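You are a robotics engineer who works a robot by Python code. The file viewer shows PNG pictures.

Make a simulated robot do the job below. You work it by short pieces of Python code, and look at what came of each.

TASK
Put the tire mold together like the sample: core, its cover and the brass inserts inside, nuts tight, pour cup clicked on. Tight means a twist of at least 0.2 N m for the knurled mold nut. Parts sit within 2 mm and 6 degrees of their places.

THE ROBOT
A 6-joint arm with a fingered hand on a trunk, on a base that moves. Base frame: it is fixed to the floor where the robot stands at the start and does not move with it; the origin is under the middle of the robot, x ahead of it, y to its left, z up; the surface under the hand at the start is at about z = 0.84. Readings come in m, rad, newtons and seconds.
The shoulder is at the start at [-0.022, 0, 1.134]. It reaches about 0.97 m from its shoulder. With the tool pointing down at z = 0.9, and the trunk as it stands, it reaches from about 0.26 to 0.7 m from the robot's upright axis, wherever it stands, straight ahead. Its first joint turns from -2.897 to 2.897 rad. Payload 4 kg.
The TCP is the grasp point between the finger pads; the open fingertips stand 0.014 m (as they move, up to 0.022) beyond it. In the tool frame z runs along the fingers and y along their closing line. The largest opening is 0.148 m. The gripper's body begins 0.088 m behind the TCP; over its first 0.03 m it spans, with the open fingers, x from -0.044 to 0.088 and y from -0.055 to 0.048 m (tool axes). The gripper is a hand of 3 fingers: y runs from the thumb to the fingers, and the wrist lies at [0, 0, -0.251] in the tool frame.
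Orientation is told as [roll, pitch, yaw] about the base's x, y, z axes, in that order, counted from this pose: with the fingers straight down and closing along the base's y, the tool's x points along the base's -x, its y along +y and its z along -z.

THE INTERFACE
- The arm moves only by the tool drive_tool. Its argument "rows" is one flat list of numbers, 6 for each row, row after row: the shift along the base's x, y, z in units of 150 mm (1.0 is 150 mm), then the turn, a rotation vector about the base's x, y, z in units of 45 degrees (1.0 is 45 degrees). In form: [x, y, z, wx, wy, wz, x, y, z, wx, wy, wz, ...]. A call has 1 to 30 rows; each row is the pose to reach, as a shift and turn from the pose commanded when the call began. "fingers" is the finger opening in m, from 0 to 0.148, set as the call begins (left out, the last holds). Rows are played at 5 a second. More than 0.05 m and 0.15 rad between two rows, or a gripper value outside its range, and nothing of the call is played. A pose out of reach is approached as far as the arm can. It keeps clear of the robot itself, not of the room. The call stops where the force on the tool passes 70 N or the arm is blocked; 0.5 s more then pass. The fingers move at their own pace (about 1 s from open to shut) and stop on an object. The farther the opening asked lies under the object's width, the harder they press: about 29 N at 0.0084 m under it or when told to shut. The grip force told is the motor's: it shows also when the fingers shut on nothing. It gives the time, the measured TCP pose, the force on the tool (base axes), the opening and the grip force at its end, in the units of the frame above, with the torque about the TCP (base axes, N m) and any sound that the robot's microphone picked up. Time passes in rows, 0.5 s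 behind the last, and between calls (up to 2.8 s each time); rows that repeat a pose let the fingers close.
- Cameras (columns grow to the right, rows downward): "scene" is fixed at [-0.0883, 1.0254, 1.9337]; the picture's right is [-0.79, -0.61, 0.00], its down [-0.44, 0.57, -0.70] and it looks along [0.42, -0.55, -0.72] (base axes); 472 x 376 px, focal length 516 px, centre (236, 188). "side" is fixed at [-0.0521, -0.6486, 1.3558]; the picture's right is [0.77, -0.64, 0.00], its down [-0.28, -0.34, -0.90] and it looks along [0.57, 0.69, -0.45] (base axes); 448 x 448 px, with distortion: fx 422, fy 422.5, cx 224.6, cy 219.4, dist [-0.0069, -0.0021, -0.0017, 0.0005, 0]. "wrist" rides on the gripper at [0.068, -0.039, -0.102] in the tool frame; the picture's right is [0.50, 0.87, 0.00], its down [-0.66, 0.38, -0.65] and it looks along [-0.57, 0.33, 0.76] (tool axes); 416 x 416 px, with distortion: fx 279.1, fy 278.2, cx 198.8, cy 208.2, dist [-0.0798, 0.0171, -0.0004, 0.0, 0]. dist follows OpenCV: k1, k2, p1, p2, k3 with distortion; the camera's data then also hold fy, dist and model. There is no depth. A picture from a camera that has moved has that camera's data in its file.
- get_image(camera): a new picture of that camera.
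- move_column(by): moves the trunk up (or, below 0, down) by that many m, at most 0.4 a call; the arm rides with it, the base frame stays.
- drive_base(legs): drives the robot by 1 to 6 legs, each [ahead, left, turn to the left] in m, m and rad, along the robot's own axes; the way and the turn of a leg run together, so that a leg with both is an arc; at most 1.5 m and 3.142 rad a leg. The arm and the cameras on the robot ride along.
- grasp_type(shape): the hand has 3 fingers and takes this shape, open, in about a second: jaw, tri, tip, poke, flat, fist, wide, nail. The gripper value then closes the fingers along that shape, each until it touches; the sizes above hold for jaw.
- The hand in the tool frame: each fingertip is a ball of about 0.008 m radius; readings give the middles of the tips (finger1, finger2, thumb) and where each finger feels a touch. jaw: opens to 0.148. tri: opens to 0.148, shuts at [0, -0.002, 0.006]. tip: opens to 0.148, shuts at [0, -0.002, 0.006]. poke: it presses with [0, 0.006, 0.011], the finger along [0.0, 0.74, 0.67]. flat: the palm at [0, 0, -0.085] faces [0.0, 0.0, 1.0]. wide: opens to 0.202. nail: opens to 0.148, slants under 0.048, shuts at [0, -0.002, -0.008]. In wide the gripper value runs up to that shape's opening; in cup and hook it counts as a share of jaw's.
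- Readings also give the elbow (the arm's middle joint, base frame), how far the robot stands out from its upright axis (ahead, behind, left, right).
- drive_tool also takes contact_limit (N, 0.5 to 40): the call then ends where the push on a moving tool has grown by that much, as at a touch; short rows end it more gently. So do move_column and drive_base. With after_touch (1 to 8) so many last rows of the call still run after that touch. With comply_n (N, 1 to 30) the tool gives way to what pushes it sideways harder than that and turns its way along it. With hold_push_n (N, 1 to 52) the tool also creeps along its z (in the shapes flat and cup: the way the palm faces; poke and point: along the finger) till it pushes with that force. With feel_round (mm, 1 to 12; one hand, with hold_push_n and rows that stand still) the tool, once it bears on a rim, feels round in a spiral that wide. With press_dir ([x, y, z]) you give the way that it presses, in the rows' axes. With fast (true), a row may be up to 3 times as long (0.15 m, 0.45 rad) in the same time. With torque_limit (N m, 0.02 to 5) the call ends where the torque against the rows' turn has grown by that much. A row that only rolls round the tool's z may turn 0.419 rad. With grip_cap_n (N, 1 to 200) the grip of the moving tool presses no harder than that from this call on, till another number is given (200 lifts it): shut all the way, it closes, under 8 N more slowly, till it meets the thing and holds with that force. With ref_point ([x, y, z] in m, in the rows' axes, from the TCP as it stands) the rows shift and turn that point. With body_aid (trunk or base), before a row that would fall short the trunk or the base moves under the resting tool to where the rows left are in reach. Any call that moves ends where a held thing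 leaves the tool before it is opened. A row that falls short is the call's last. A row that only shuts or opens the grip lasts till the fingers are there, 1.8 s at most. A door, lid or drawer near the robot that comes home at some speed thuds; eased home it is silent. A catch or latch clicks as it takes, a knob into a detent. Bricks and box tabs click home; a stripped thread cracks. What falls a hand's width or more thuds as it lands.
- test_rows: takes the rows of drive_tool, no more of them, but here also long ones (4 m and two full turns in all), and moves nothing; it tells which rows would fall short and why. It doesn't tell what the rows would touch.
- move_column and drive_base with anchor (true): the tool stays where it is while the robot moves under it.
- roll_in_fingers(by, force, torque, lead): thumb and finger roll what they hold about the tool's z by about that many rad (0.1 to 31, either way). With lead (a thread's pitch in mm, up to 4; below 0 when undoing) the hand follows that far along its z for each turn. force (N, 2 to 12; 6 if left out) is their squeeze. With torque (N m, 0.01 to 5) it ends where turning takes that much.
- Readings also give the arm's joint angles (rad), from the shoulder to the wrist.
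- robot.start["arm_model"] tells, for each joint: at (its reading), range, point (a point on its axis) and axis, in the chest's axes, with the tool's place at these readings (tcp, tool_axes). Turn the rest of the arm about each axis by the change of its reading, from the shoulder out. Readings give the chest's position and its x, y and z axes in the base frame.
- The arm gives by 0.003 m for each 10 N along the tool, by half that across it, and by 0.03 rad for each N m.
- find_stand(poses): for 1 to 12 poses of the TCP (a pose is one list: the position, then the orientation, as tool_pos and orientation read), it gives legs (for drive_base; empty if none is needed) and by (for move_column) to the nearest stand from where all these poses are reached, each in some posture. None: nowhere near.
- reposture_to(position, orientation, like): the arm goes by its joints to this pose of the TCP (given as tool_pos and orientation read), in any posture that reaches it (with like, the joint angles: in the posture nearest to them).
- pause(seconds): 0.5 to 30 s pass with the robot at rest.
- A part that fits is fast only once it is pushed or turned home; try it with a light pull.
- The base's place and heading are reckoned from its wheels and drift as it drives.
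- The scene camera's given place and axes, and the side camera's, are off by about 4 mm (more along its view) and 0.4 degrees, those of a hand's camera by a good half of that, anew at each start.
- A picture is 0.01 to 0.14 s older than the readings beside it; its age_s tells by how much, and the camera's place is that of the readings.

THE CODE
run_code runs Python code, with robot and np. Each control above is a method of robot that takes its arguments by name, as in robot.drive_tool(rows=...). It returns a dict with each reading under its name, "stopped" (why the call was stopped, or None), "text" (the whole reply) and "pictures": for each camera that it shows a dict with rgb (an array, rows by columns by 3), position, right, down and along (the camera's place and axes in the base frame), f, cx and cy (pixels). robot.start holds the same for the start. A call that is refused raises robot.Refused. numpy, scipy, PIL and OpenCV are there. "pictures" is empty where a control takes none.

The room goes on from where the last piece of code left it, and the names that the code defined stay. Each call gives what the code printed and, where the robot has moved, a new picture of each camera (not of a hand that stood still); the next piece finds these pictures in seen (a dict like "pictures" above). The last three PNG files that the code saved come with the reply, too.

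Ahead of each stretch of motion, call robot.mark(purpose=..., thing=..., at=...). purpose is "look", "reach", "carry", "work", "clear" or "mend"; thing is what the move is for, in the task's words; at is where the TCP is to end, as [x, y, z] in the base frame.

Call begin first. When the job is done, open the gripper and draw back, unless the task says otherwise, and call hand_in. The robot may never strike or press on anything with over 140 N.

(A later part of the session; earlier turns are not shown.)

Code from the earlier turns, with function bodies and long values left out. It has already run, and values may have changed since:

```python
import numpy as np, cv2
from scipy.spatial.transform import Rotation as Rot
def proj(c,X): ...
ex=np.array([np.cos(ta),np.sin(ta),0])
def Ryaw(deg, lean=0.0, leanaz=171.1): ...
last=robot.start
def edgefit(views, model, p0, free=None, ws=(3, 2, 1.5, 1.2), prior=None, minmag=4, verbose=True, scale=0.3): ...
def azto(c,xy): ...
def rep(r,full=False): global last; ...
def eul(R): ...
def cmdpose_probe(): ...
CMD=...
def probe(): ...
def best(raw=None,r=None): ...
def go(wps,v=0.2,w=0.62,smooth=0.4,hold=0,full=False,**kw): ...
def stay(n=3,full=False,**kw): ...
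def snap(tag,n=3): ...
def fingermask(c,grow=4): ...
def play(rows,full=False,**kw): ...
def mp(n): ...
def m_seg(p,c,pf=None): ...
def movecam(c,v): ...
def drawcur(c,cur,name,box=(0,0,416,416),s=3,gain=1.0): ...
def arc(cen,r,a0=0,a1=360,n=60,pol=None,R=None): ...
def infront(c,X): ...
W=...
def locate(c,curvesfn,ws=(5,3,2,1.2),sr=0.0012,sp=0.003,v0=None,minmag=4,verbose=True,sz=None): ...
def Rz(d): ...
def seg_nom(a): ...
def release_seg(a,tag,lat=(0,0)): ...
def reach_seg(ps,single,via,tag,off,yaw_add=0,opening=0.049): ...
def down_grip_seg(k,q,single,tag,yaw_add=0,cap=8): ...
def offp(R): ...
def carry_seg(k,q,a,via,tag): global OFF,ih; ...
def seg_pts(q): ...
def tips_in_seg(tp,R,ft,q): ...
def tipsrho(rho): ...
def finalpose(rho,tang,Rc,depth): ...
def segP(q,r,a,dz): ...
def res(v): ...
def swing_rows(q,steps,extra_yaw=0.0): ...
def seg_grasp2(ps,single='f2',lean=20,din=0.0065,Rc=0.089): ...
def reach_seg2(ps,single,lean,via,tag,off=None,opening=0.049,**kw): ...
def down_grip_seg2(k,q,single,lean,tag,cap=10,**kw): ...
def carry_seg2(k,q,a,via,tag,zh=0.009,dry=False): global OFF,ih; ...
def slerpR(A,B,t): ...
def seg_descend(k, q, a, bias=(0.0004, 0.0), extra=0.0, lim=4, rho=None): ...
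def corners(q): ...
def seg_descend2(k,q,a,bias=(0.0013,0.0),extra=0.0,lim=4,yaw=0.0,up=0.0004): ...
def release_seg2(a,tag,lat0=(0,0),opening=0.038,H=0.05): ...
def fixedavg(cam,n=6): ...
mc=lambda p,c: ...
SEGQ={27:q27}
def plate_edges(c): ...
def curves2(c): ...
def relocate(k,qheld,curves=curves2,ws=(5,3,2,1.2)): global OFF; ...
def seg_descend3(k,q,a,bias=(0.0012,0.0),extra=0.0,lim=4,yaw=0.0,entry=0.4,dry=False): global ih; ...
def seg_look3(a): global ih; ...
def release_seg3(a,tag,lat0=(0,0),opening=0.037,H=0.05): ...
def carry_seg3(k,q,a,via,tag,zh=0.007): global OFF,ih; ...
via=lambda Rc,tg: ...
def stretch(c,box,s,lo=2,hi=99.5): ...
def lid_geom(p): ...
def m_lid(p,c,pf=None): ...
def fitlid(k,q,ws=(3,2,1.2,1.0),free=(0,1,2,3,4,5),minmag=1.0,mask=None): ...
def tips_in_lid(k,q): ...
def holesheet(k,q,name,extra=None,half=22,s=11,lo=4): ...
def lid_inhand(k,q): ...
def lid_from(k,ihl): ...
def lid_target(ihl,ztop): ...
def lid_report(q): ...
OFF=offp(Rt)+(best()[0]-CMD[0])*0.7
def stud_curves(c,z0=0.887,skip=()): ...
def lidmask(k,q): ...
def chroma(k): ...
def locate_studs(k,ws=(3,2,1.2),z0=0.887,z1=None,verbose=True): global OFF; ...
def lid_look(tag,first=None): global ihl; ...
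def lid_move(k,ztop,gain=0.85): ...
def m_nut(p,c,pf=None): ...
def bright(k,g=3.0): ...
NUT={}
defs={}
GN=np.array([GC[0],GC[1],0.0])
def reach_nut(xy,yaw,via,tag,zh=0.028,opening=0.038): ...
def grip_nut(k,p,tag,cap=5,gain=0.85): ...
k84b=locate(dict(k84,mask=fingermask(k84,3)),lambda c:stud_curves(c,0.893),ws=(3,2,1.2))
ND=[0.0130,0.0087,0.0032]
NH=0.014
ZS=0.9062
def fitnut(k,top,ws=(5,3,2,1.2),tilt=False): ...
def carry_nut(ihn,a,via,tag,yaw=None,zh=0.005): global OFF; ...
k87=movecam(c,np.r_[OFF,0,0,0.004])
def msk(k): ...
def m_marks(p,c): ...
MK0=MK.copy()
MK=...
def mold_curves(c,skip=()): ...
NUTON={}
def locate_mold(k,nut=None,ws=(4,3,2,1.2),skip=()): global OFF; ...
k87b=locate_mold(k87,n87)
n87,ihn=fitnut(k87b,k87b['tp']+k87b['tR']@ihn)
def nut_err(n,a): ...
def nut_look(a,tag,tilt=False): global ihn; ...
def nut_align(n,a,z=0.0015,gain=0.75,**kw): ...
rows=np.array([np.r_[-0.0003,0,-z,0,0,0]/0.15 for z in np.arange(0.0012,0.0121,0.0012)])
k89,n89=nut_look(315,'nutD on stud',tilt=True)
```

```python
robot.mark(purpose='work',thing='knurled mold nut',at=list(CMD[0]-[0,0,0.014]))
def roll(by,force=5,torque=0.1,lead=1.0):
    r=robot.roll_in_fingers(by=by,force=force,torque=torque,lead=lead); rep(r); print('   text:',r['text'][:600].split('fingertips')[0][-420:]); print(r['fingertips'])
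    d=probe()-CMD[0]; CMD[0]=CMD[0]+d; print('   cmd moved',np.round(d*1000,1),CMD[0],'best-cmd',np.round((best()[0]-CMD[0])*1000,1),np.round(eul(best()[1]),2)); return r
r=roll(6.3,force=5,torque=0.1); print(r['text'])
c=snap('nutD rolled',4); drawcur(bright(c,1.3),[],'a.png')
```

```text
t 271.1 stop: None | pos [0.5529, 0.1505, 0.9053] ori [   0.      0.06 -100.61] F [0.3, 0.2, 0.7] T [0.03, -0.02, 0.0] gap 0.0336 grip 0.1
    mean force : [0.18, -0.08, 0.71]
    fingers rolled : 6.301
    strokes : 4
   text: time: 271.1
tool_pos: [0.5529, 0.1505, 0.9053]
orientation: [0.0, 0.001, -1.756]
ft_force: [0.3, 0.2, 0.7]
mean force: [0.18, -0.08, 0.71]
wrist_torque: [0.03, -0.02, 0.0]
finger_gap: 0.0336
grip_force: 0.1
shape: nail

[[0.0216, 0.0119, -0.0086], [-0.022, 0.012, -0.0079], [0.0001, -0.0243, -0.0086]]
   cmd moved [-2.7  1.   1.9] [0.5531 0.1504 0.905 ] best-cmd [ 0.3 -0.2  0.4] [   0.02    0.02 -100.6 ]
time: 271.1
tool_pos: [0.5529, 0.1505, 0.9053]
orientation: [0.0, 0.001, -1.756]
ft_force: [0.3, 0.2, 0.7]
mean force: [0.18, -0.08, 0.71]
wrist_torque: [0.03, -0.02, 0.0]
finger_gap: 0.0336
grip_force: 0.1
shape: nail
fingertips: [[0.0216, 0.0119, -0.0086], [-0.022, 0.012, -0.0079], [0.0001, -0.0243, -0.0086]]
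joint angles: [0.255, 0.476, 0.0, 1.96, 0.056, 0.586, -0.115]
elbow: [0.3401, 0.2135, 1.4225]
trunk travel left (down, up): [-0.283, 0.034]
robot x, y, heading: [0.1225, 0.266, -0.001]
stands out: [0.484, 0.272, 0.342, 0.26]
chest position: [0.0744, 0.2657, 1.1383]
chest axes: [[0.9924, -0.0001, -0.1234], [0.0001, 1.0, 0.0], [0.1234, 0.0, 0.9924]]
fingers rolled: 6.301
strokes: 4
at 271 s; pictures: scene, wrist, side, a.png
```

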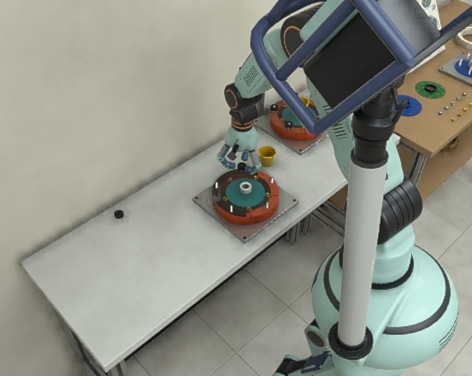

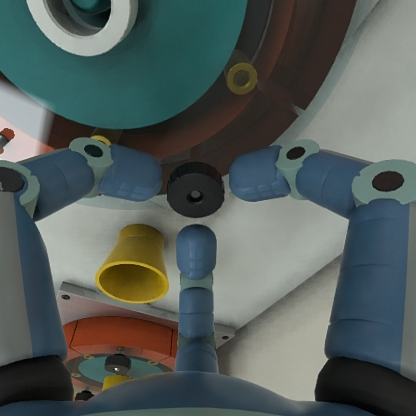

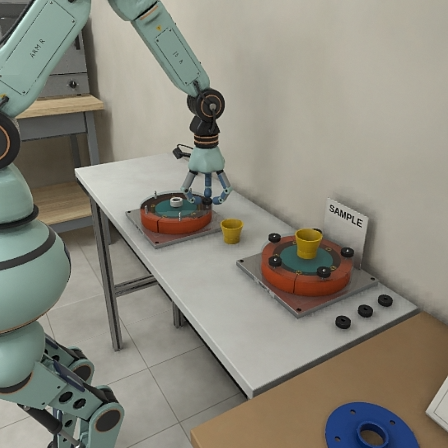

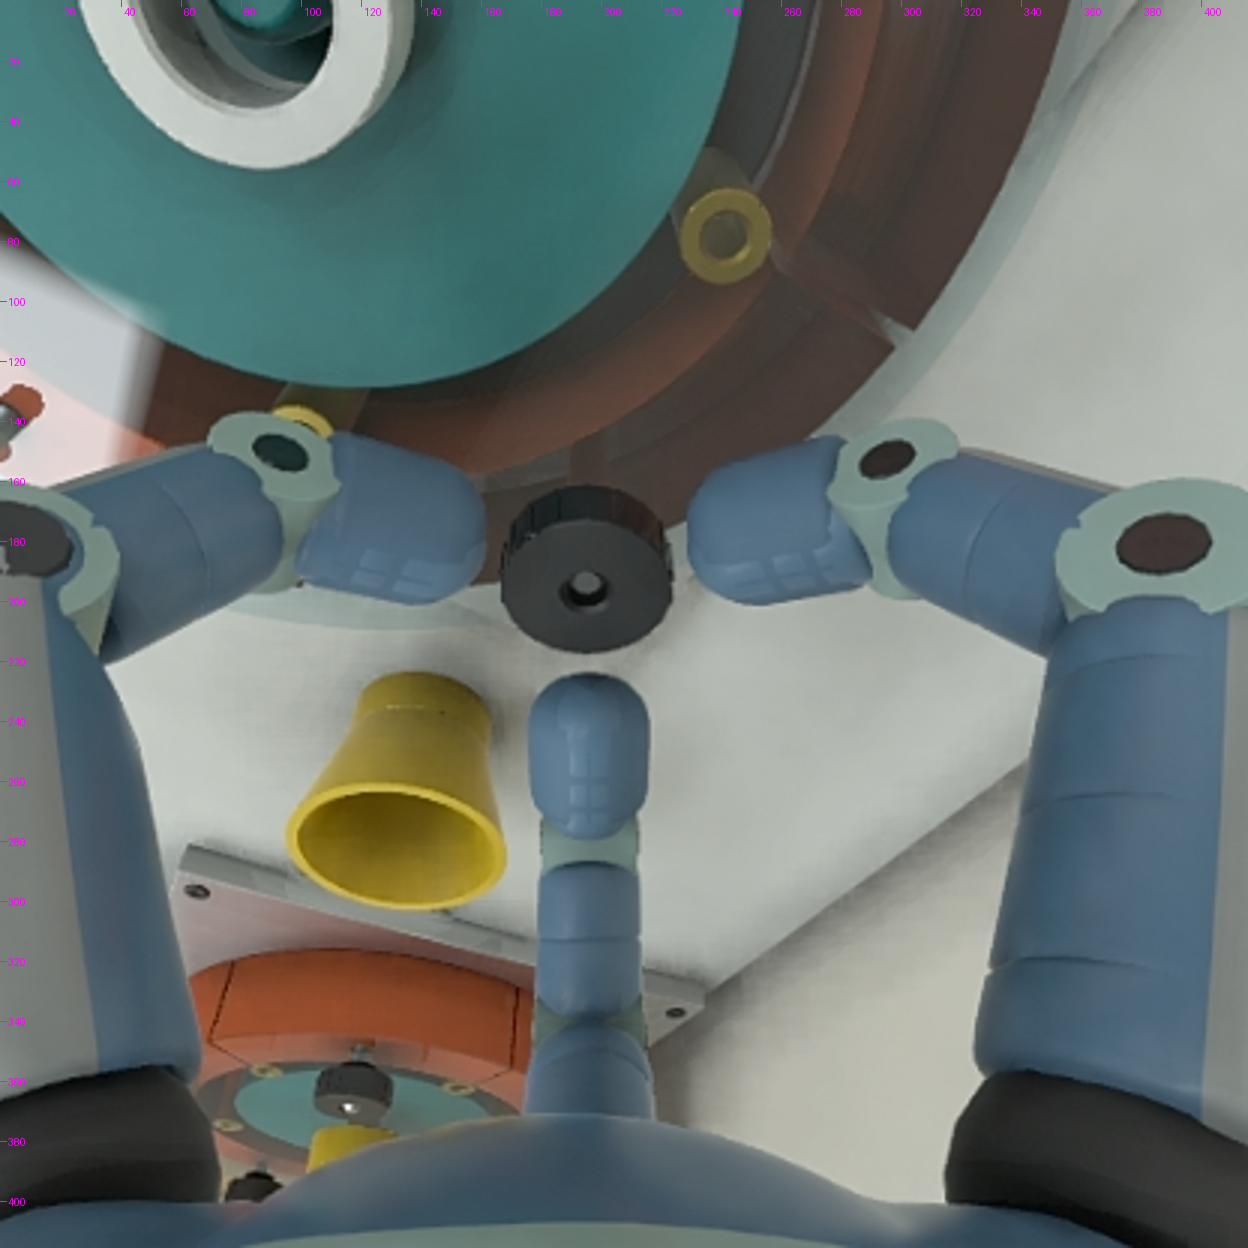

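```python
k90=movecam(c,np.r_[OFF,0,0,0.004]); s=mp('st315'); k90=locate_mold(k90,np.r_[s[:2],0.909]); n90,ihn=fitnut(k90,np.r_[s[:2],0.909],ws=(8,5,3,2,1.2),tilt=True); print('nut-stud',np.round(nut_err(n90,315)*1000,2))
kk=msk(k90); q,_=edgefit([kk],m_nut,np.r_[s[:2],n90[2],ND],free=[2],ws=(3,2,1.2),minmag=1.5)
drawcur(bright(k90,1.6),m_nut(n90,k90)+[arc((s[0],s[1],ZS),0.0023,n=12)],'a.png',box=(150,145,240,230),s=14)
cs4=fixedavg('side',4); drawcur(bright(cs4,1.3),m_nut(n90,cs4),'b.png',box=(180,180,235,225),s=20)
```

```text
locate [ 1.06 -0.52 -0.99 -0.24  0.13 -0.66] n 111
   tool in map [0.5557 0.1557 0.9045] [  -0.04   -0.01 -100.37] OFF [ 2.6  5.3 -0.5]
   tilt [ 1.4 -0.2]
   nut top [0.5555 0.1553 0.9097] in tool [-0.48 -0.14 -5.16] tips centre [-1.5  0.3 -8.4]
nut-stud [ -0.14   0.71 -10.54]
fit [0.5557 0.1545 0.9087 0.013  0.0087 0.0032] n 82 med 0.303 sd mm [0.05]
at 271 s; pictures: a.png, b.png
```

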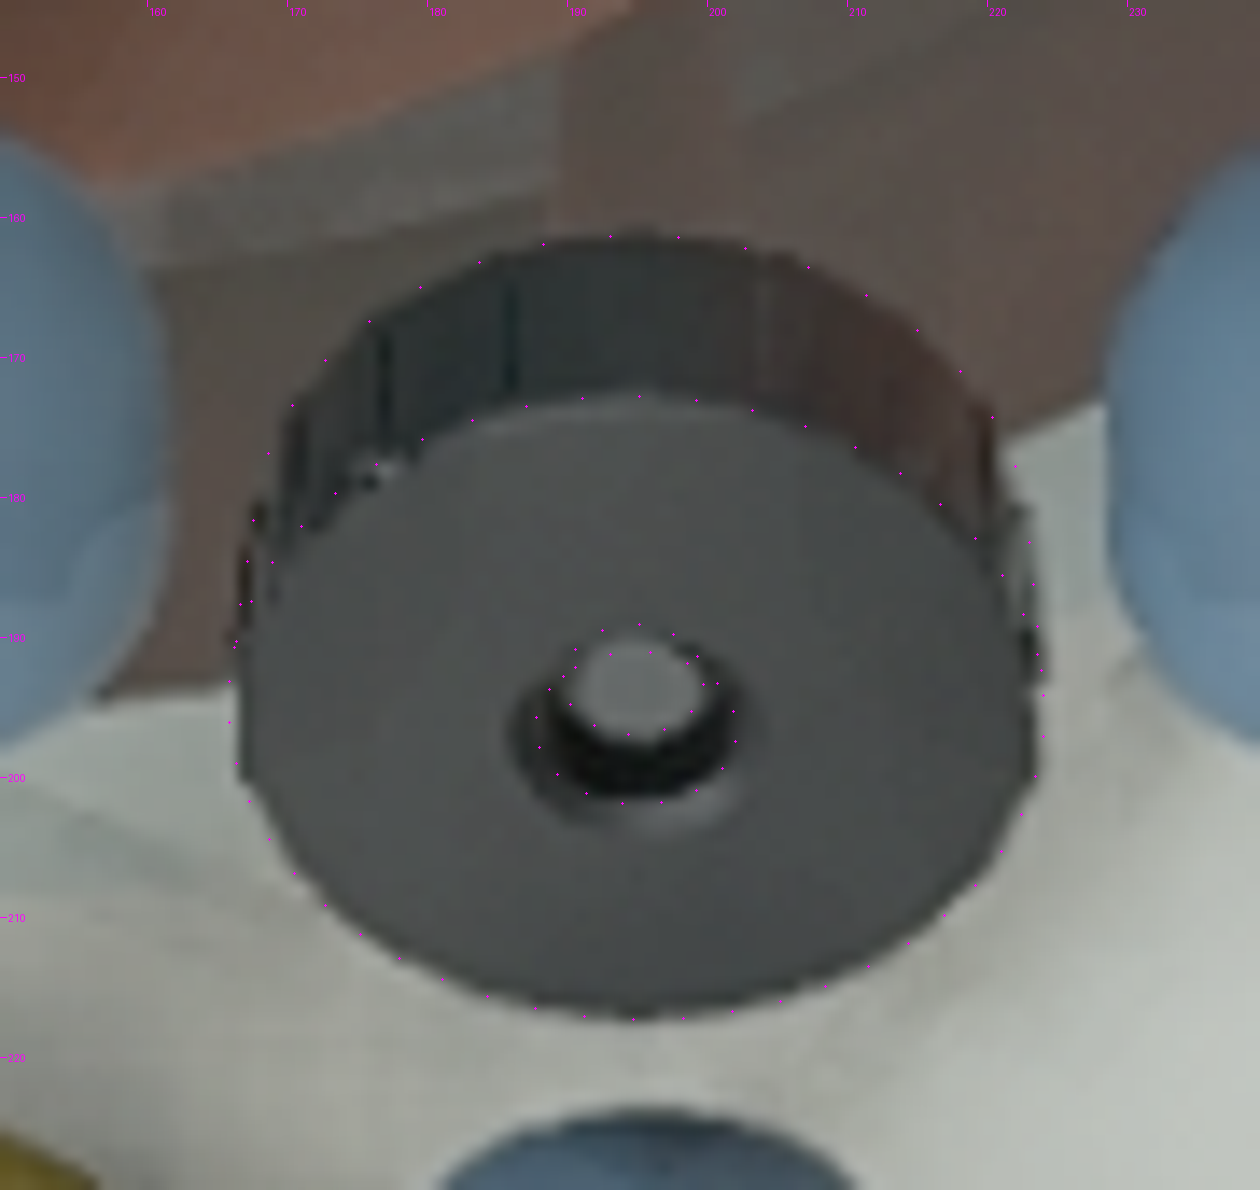

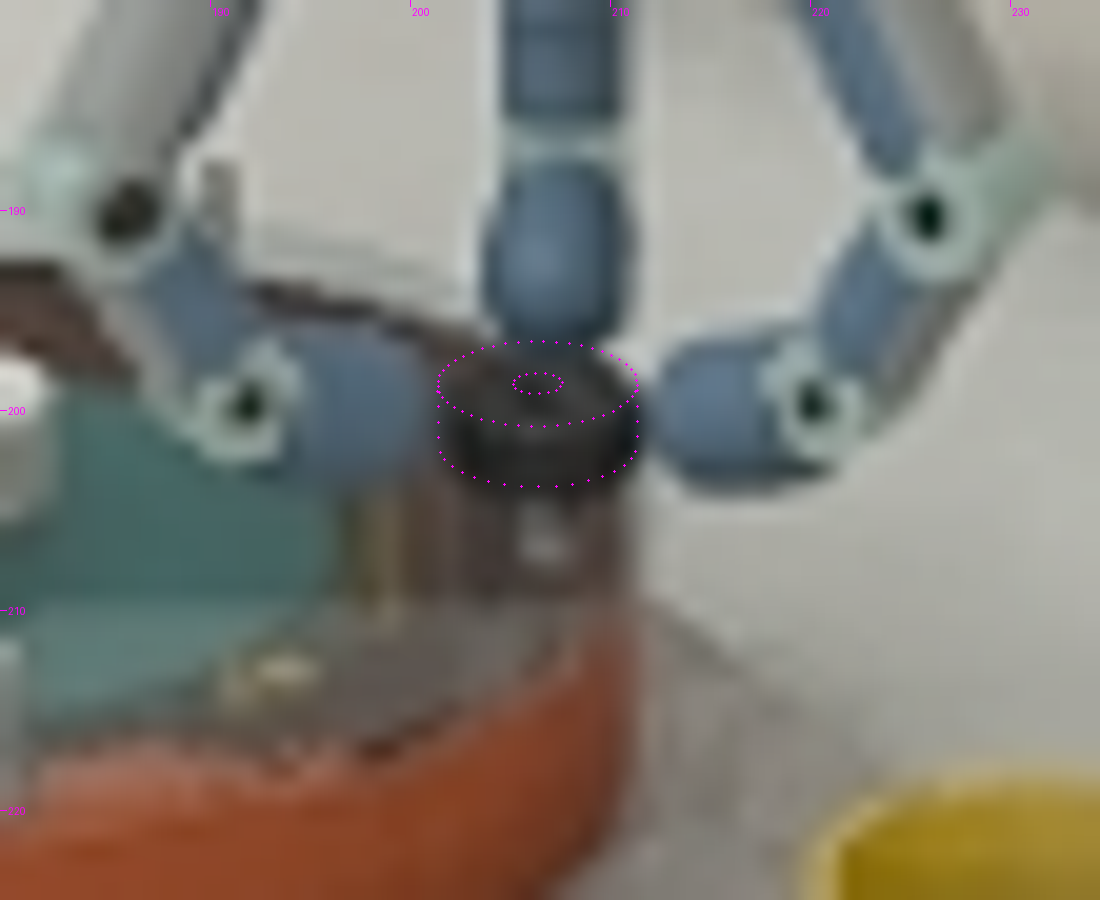

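```python
X=np.r_[s[:2],0.9085-0.0045-0.0084]; d=X-(k90['tp']+k90['tR']@GN); d[:2]*=0.8; print(np.round(d*1000,1))
go([(CMD[0]+d,None,0.025)],smooth=0.4)
r=roll(31,force=8,torque=0.3); print({k:v for k,v in r.items() if k not in('pictures','text','joint angles','chest axes')})
def nut_height(a,tag,z0=0.906):
    s=mp('st%d'%a); c=snap(tag,4); k=movecam(c,np.r_[OFF,0,0,0.004]); k=locate_mold(k,np.r_[s[:2],z0],skip=(a,))
    q,_=edgefit([msk(k)],m_nut,np.r_[s[:2],z0,ND],free=[2],ws=(6,4,2),minmag=1.5,verbose=False); z=q[2]
    n,ih_=fitnut(k,q[:3],ws=(3,2,1.2)); print('   top on axis',round(z,4),'nut-stud',np.round(nut_err(n,a)*1000,2))
    drawcur(bright(k,1.3),m_nut(q,k)+mold_curves(k,skip=(a,)),'a.png'); u,v=proj(k,q[:3])[0]; drawcur(bright(k,1.5),[],'b.png',box=(u-55,v-50,u+55,v+45),s=9); return k,q
k91,n91=nut_height(315,'nutD down')
```

```text
[-0.3  0.2 -8.9]
t 272.3 stop: None | pos [0.5519, 0.1503, 0.895] ori [   0.      0.06 -100.61] F [0.2, 0.1, 0.7] T [0.02, -0.02, 0.0] gap 0.0336 grip 0.0
    joints allow a turn about the tool's z of : [3.142, -2.793]
   cmd [0.5528 0.1506 0.8961] [  0.   0. -99.] best-cmd mm [ 0.2 -0.2  0.1]
t 332.9 stop: None | pos [0.5524, 0.1496, 0.8917] ori [-0.34 -0.11 98.72] F [-1.1, 0.3, 1.1] T [0.0, -0.01, 0.0] gap 0.0308 grip 0.0
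    mean force : [-0.01, 0.28, 0.64]
    fingers rolled : 18.5
    strokes : 7
   text: time: 332.9
tool_pos: [0.5524, 0.1496, 0.8917]
orientation: [-0.006, -0.002, 1.723]
ft_force: [-1.1, 0.3, 1.1]
mean force: [-0.01, 0.28, 0.64]
wrist_torque: [0.0, -0.01, 0.0]
finger_gap: 0.0308
grip_force: 0.0
shape: nail

[[0.0209, 0.0107, -0.0078], [-0.0203, 0.011, -0.0079], [0.0002, -0.0244, -0.0093]]
   cmd moved [ 1.  -0.7 -5.4] [0.5538 0.1499 0.8907] best-cmd [-1.1  0.   0.7] [-0.37 -0.16 98.74]
{'stopped': None, 'time': 332.9, 'tool_pos': [0.5524, 0.1496, 0.8917], 'orientation': [-0.006, -0.002, 1.723], 'ft_force': [-1.1, 0.3, 1.1], 'mean force': [-0.01, 0.28, 0.64], 'wrist_torque': [0.0, -0.01, 0.0], 'finger_gap': 0.0308, 'grip_force': 0.0, 'shape': 'nail', 'fingertips': [[0.0209, 0.0107, -0.0078], [-0.0203, 0.011, -0.0079], [0.0002, -0.0244, -0.0093]], 'elbow': [0.3484, 0.2111, 1.4159], 'trunk travel left (down, up)': [-0.283, 0.034], 'robot x, y, heading': [0.1225, 0.266, -0.001], 'stands out': [0.502, 0.272, 0.342, 0.26], 'chest position': [0.0744, 0.2657, 1.1383], 'fingers rolled': 18.5, 'strokes': 7}
locate [-0.5  -1.64 -0.67  0.64 -0.86  0.16] n 449
   tool in map [0.5559 0.1536 0.8895] [-0.49 -0.19 98.99] OFF [ 2.1  3.7 -1.1]
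   nut top [0.5562 0.1543 0.9051] in tool [ -0.73  -0.45 -15.61] tips centre [-0.8 -1.3 -8.3]
   top on axis 0.9056 nut-stud [  0.5   -0.25 -15.05]
at 333 s; pictures: scene, wrist, side, a.png, b.png
```

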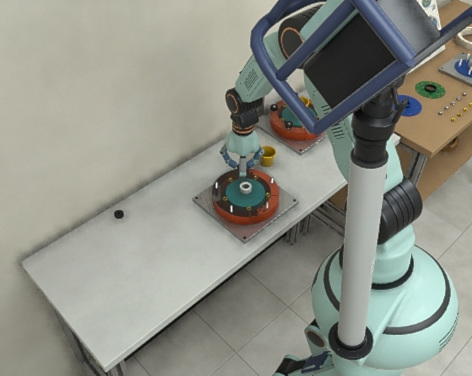

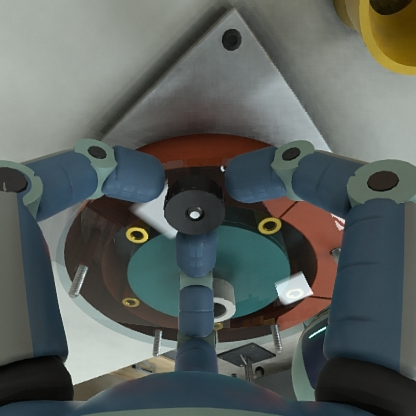

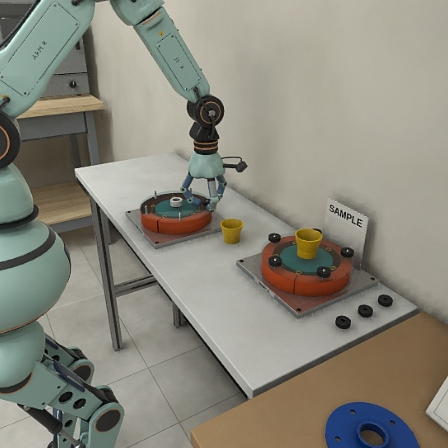

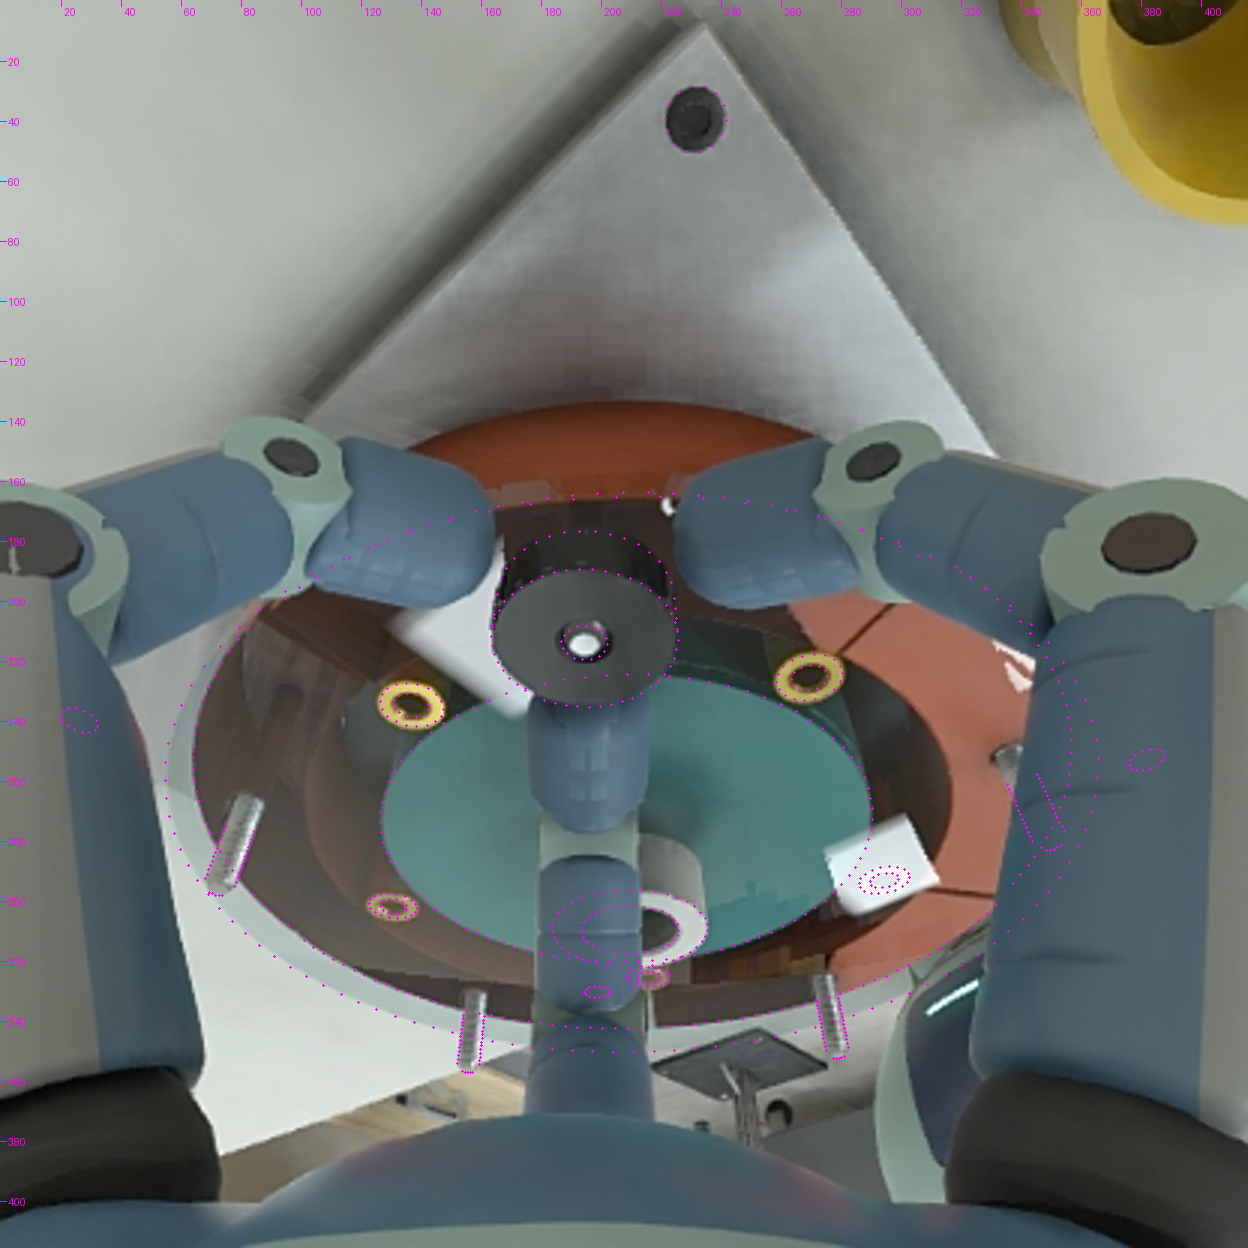

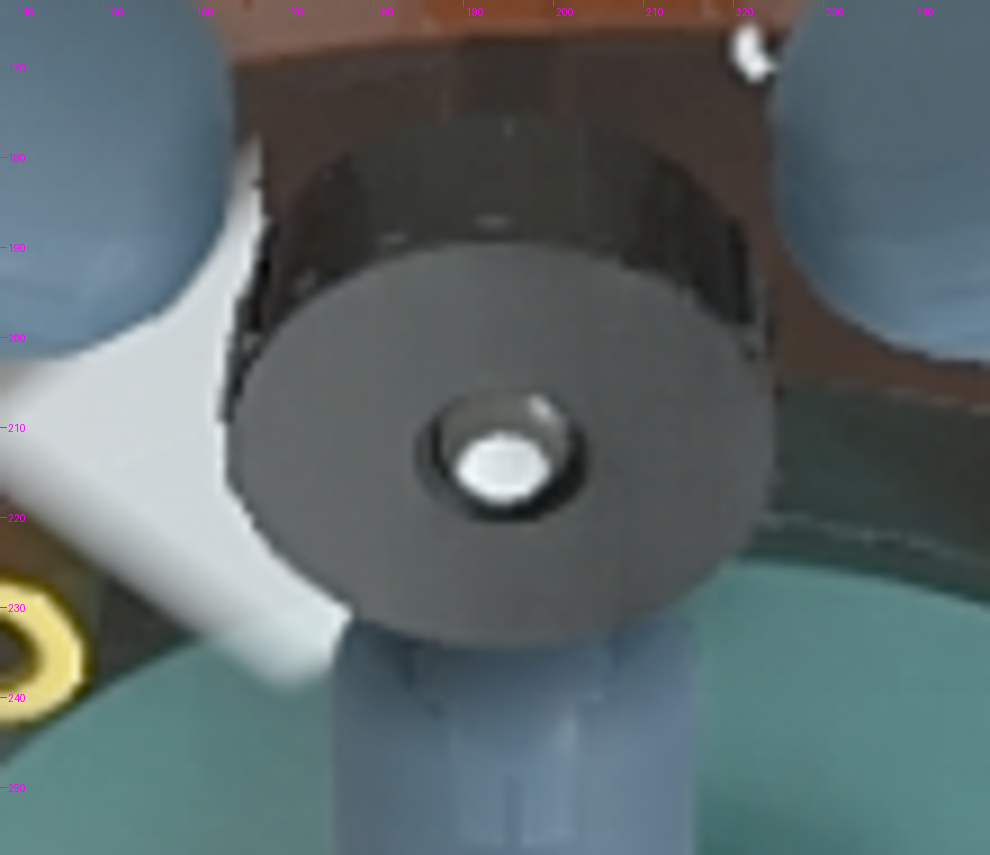

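```python
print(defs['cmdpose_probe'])
def resync():
    T=cmdpose_probe(); f=np.array(last['fingertips']); Rb=best()[1]; CMD[1]=Rb; CMD[0]=probe()
    Rk=Rot.align_vectors(T-T.mean(0),f-f.mean(0))[0].as_matrix(); print('   resync',CMD[0],np.round(eul(Rb),2),'kabsch',np.round(eul(Rk),1),'best-cmd',np.round((best()[0]-CMD[0])*1000,1))
resync()
def roll(by,force=8,torque=0.3,lead=1.0):
    z0=CMD[0].copy(); r=robot.roll_in_fingers(by=by,force=force,torque=torque,lead=lead); rep(r); print(r['fingertips']); resync(); print('   moved',np.round((CMD[0]-z0)*1000,1)); return r
go([(CMD[0]+[0,0,0.0022],None,0.02)],smooth=0.2)
r=roll(12,force=8,torque=0.3); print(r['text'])
k92,n92=nut_height(315,'nutD tight?',0.905)
```

```text
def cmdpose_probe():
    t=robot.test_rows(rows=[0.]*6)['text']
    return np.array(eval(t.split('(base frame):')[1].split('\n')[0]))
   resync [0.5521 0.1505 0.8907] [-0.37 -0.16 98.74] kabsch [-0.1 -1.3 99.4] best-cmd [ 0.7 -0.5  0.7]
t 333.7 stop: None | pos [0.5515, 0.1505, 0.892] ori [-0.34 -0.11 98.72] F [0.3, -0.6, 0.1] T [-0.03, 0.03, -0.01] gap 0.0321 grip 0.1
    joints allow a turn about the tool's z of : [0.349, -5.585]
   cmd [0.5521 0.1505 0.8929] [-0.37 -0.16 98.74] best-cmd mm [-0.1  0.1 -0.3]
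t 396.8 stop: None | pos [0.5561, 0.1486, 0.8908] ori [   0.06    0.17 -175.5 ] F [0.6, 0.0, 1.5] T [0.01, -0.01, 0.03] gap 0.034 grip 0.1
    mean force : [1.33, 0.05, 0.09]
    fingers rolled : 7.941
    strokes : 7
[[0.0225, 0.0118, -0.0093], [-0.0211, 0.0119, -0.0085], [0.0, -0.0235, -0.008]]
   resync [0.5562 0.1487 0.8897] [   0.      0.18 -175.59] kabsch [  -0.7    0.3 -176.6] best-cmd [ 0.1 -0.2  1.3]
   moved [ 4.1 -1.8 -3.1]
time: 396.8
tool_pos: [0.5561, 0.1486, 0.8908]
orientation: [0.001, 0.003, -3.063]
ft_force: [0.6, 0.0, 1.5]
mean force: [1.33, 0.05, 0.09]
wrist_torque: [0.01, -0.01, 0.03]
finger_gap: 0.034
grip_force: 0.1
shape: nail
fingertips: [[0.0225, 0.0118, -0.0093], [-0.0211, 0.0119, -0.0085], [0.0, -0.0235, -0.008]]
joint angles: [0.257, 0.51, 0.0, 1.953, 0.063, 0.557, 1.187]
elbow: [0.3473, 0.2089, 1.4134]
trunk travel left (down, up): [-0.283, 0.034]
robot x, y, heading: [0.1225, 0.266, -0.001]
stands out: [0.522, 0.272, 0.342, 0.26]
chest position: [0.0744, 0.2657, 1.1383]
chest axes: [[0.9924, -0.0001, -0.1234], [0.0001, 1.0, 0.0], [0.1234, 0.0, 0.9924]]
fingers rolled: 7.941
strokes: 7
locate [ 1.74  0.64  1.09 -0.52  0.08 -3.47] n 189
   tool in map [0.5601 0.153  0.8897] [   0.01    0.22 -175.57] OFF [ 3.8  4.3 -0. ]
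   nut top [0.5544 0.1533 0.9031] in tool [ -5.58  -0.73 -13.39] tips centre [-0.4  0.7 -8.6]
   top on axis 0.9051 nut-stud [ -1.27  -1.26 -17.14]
at 397 s; pictures: scene, wrist, side, a.png, b.png
```

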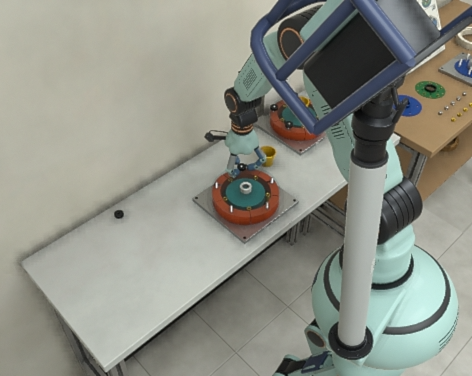

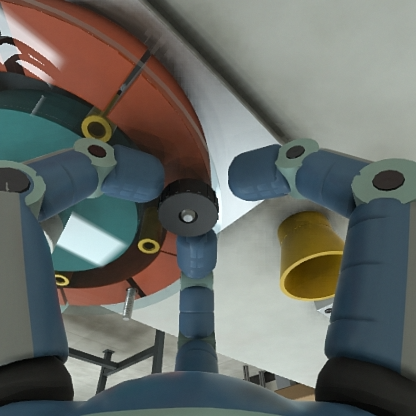

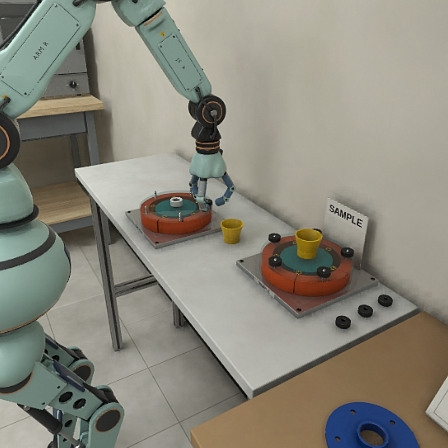

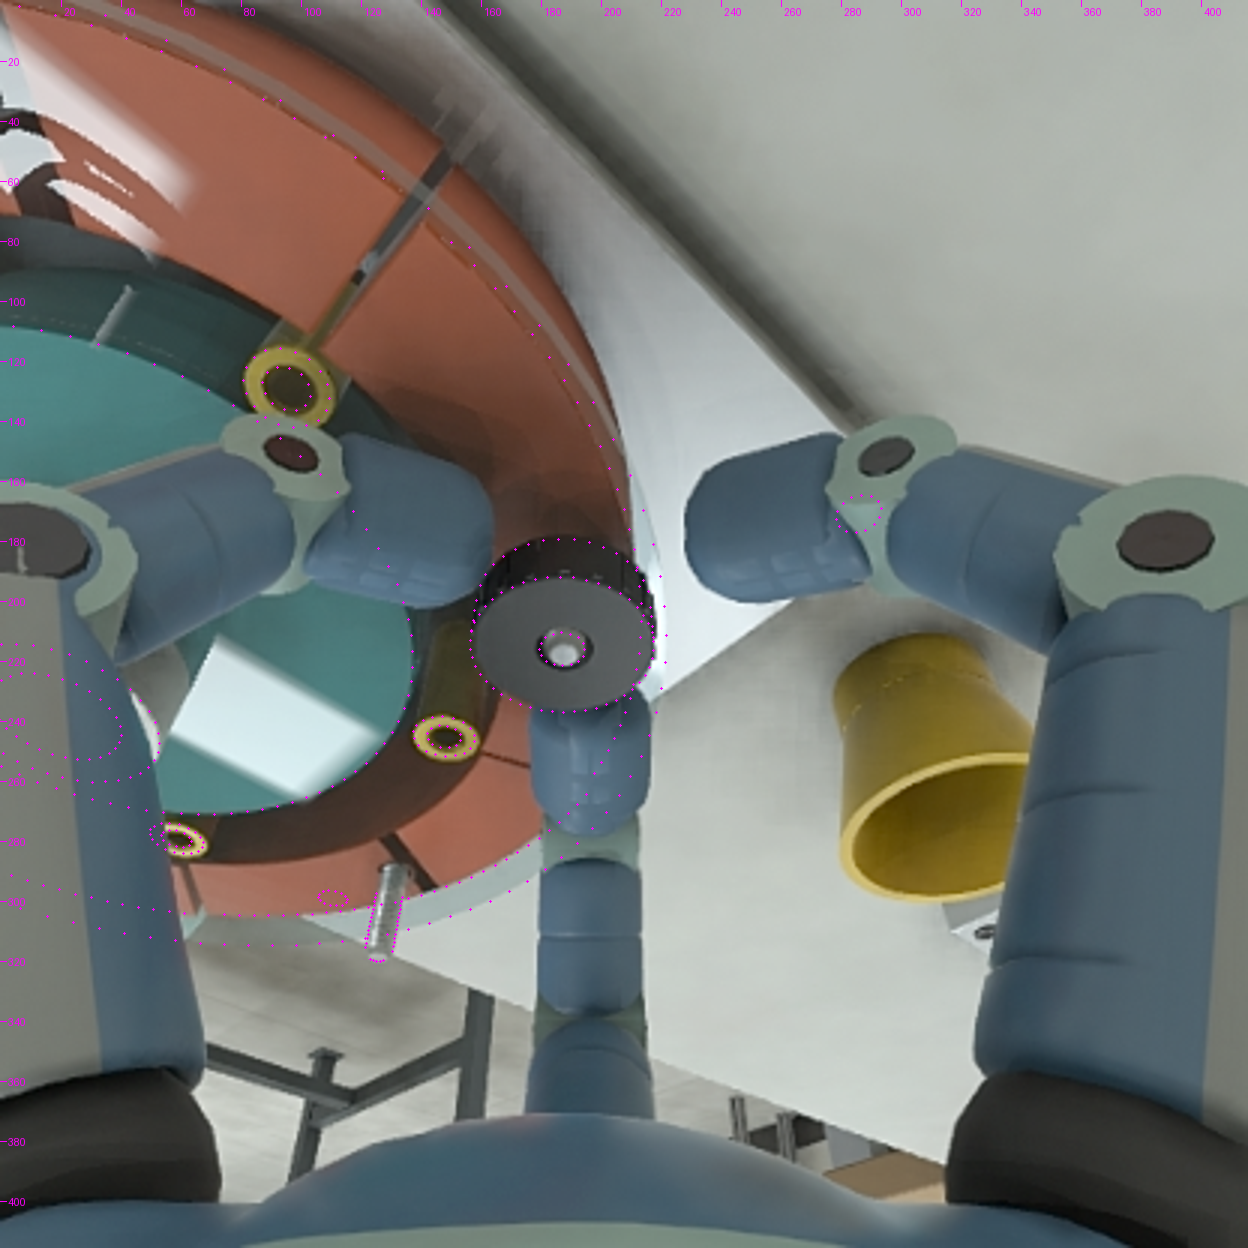

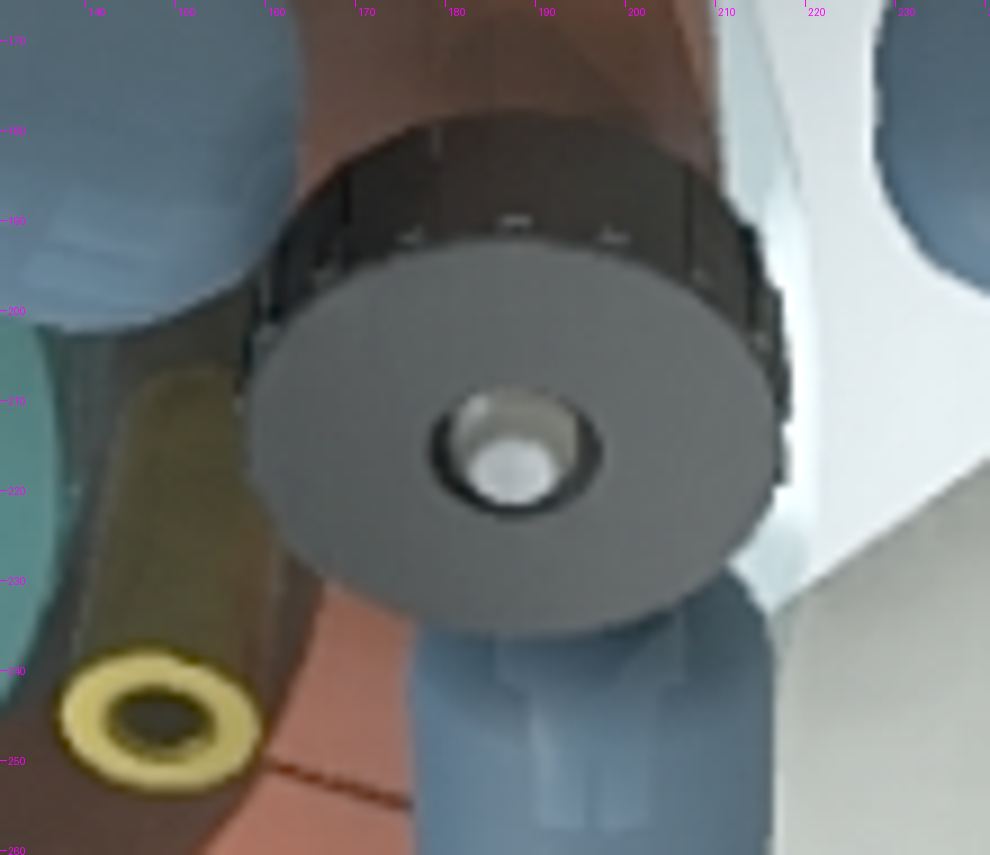

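```python
def centre_on(k,a,ztop,gain=0.85,depth=0.0042):
    s=mp('st%d'%a); X=np.r_[s[:2],ztop-depth-0.0088]; d=X-(k['tp']+k['tR']@GN); d[:2]*=gain; print('   centre',np.round(d*1000,1)); return d
d=centre_on(k92,315,0.905); go([(CMD[0]+d,Ryaw(eul(CMD[1])[2]),0.02)],smooth=0.3)
stay(4,fingers=0.005,grip_cap_n=18); print(last['fingertips'])
def twist(ang,step,dz=0.0,ramp=True,**kw):
    n=int(np.ceil(ang/step)); a=np.linspace(0,ang,n+1)[1:]
    rows=np.array([[0,0,dz*x/ang/0.15,0,0,-x/(np.pi/4)] for x in a]); y0=eul(best()[1])[2]
    p0,Rp=CMD[0].copy(),CMD[1].copy(); r=rep(robot.drive_tool(rows=[float(x) for x in rows.ravel()],**kw)); print(r['fingertips'])
    if r['stopped']: resync()
    else: CMD[0]=p0+rows[-1,:3]*0.15; CMD[1]=Rz(-np.rad2deg(ang))@Rp
    print('   turned',round((y0-eul(best()[1])[2])%360,1)); return r
r=twist(1.5,0.06,torque_limit=0.25)
```

```text
centre [-2.7  1.9  2.3]
t 397.7 stop: None | pos [0.5539, 0.1503, 0.8918] ori [  -0.52    0.06 -175.61] F [-0.4, -0.1, 0.0] T [0.03, -0.01, -0.02] gap 0.034 grip 0.1
    joints allow a turn about the tool's z of : [1.745, -4.189]
   cmd [0.5536 0.1506 0.8921] [   0.      0.   -175.59] best-cmd mm [ 0.6 -0.5  0.4]
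t 399.1 stop: None | pos [0.5535, 0.1489, 0.892] ori [  -0.52    0.06 -175.5 ] F [-1.5, -0.7, 0.8] T [0.0, -0.02, 0.01] gap 0.0227 grip 12.2
    mean force : [-1.18, -0.08, 0.32]
    touch : [[0.0099, 0.0054, -0.0095], [-0.0109, 0.0059, -0.009], [-0.0003, -0.0138, -0.0085]]
    joints allow a turn about the tool's z of : [1.745, -4.189]
   cmd [0.5536 0.1506 0.8921] [   0.      0.   -175.59] best-cmd mm [ 0.3 -1.2 -0.1]
[[0.015, 0.0096, -0.01], [-0.0151, 0.0088, -0.0095], [-0.0003, -0.0185, -0.0094]]
t 403.4 stop: stopped in row 11: the torque grew by the amount asked; the commanded pose is now the measured one | pos [0.5525, 0.1508, 0.8917] ori [  0.    -0.17 151.26] F [-1.7, -0.5, -0.8] T [0.0, 0.01, 0.24] gap 0.0221 grip 18.1
    touch : [[0.0114, 0.0049, -0.0107], [-0.0118, 0.0055, -0.0088], [0.0, -0.0126, -0.0091]]
    joints allow a turn about the tool's z of : [1.222, -4.712]
    stopped in row 11 : the torque grew by the amount asked; the commanded pose is now the measured one
[[0.015, 0.0096, -0.01], [-0.0165, 0.0071, -0.0088], [0.0004, -0.0175, -0.01]]
   resync [0.5532 0.1509 0.8921] [ -0.06  -0.11 151.25] kabsch [  0.2  -0.4 152.5] best-cmd [ 0.2 -0.6  0.1]
   turned 33.2
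at 403 s; pictures: scene, wrist, side
```

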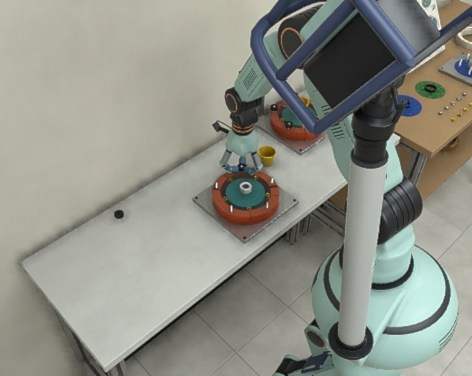

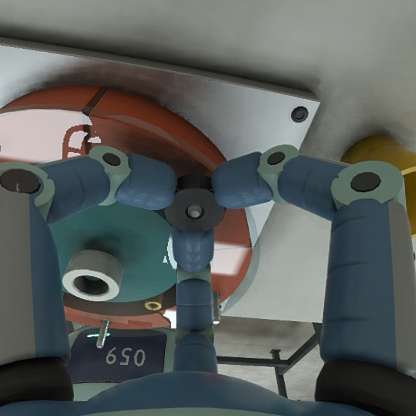

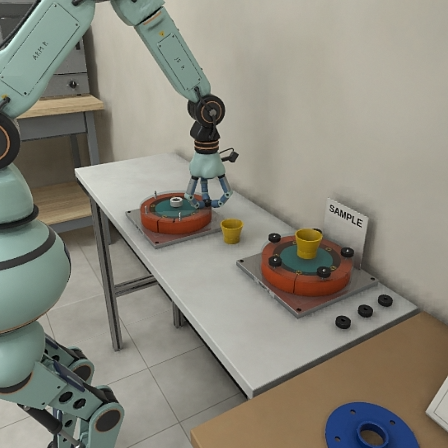

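```python
r=twist(0.6,0.04,torque_limit=0.09)
c=snap('nutD tight',3); u,v=195,208; drawcur(bright(c,1.5),[],'b.png',box=(u-55,v-50,u+55,v+45),s=9)
print([robot.get_image(camera='wrist').get('wrist_torque') for i in range(5)])
```

```text
t 406.2 stop: stopped in row 7: the torque grew by the amount asked; the commanded pose is now the measured one | pos [0.5521, 0.151, 0.8915] ori [ -0.34  -0.06 137.62] F [-1.1, -0.6, -0.7] T [0.02, -0.02, 0.31] gap 0.0226 grip 18.1
    touch : [[0.0112, 0.0051, -0.0101], [-0.0121, 0.0052, -0.0083], [0.0006, -0.0147, -0.0105]]
    joints allow a turn about the tool's z of : [0.873, -4.887]
    stopped in row 7 : the torque grew by the amount asked; the commanded pose is now the measured one
[[0.0159, 0.0073, -0.0098], [-0.0152, 0.0071, -0.0096], [0.0007, -0.0188, -0.009]]
   resync [0.5527 0.15   0.8909] [ -0.34  -0.11 137.62] kabsch [ -0.4   1.5 139.7] best-cmd [-0.2  0.6  0.9]
   turned 13.6
[None, None, None, None, None]
at 406 s; pictures: scene, wrist, side, b.png
```

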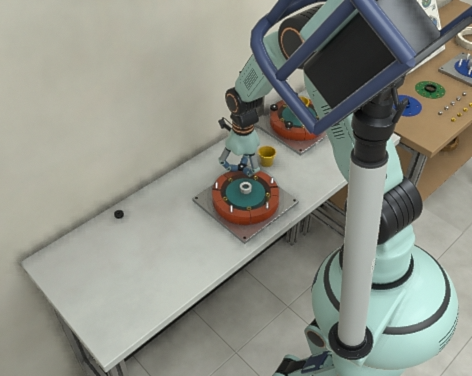

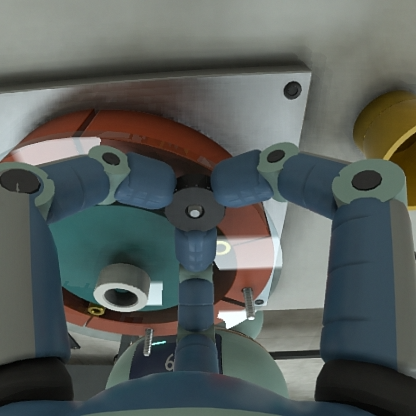

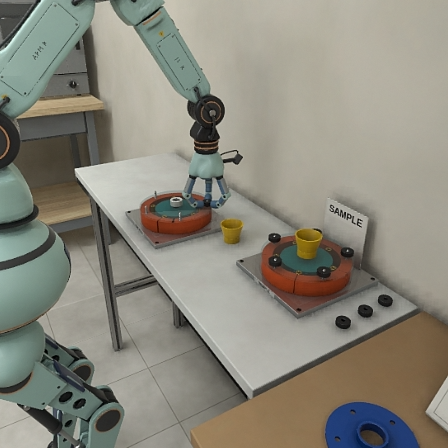

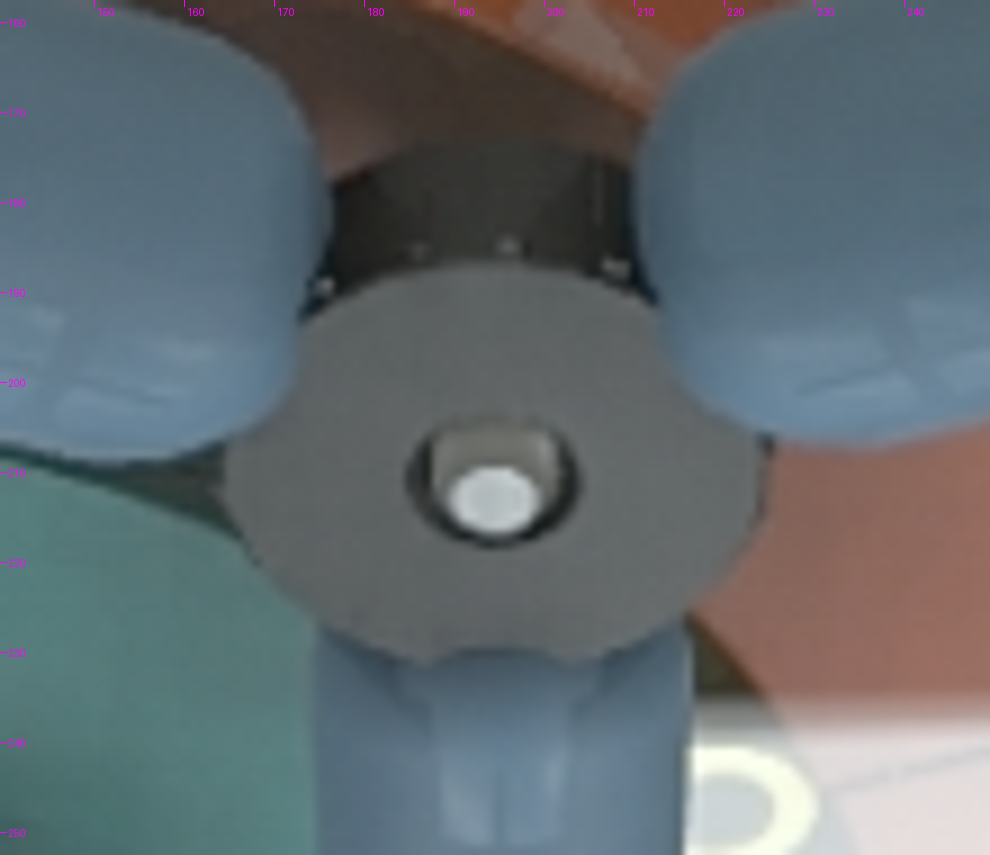

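```python
s=mp('st315')
for rr in (0.0130,0.0131):
    ND[0]=rr
    for k,z in ((k89,0.9197),(k90,0.909),(k91,0.9055),(k92,0.905)):
        q,_=edgefit([msk(k)],m_nut,np.r_[s[:2],z,ND],free=[0,1,2],ws=(3,2,1.2),minmag=1.5,verbose=False); e=(q[:2]-s[:2])*1000; az=np.deg2rad(azto(k,s)); print(rr,round(q[2],4),'toward cam',round(e@[np.cos(az),np.sin(az)],2),'side',round(e@[-np.sin(az),np.cos(az)],2))
NUTON[315]=np.r_[s[:2],0.9047,ND]; W['nut315']=('cyl',s[0],s[1],0.0132,0.891,0.906); W.pop('nutD')
def let_go_nut(H=0.03,lat=(0,0)):
    robot.mark(purpose='clear',thing='knurled mold nut',at=list(CMD[0]+[lat[0],lat[1],H]))
    rows=np.array([[0,0,0,0,0,0],[0,0,0.004,0,0,0],[0,0,0.014,0,0,0],[0.4*lat[0],0.4*lat[1],H-0.005,0,0,0],[lat[0],lat[1],H,0,0,0]])/0.15
    play(rows,fingers=0.038)
print(NUT['E'],ex@np.r_[NUT['E'][:2],0])
```

```text
0.013 0.919 toward cam -0.6 side -0.36
0.013 0.9091 toward cam 0.35 side -0.22
0.013 0.905 toward cam 0.4 side 0.26
0.013 0.903 toward cam -1.81 side -0.41
0.0131 0.9184 toward cam -1.06 side -0.37
0.0131 0.9084 toward cam -0.15 side -0.22
0.0131 0.9044 toward cam -0.14 side 0.25
0.0131 0.9022 toward cam -2.49 side -0.41
[0.7429 0.4711 0.8481 0.0139 0.0075 0.0036] 0.661111953069967
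at 406 s; pictures: none, as the robot has not moved
```

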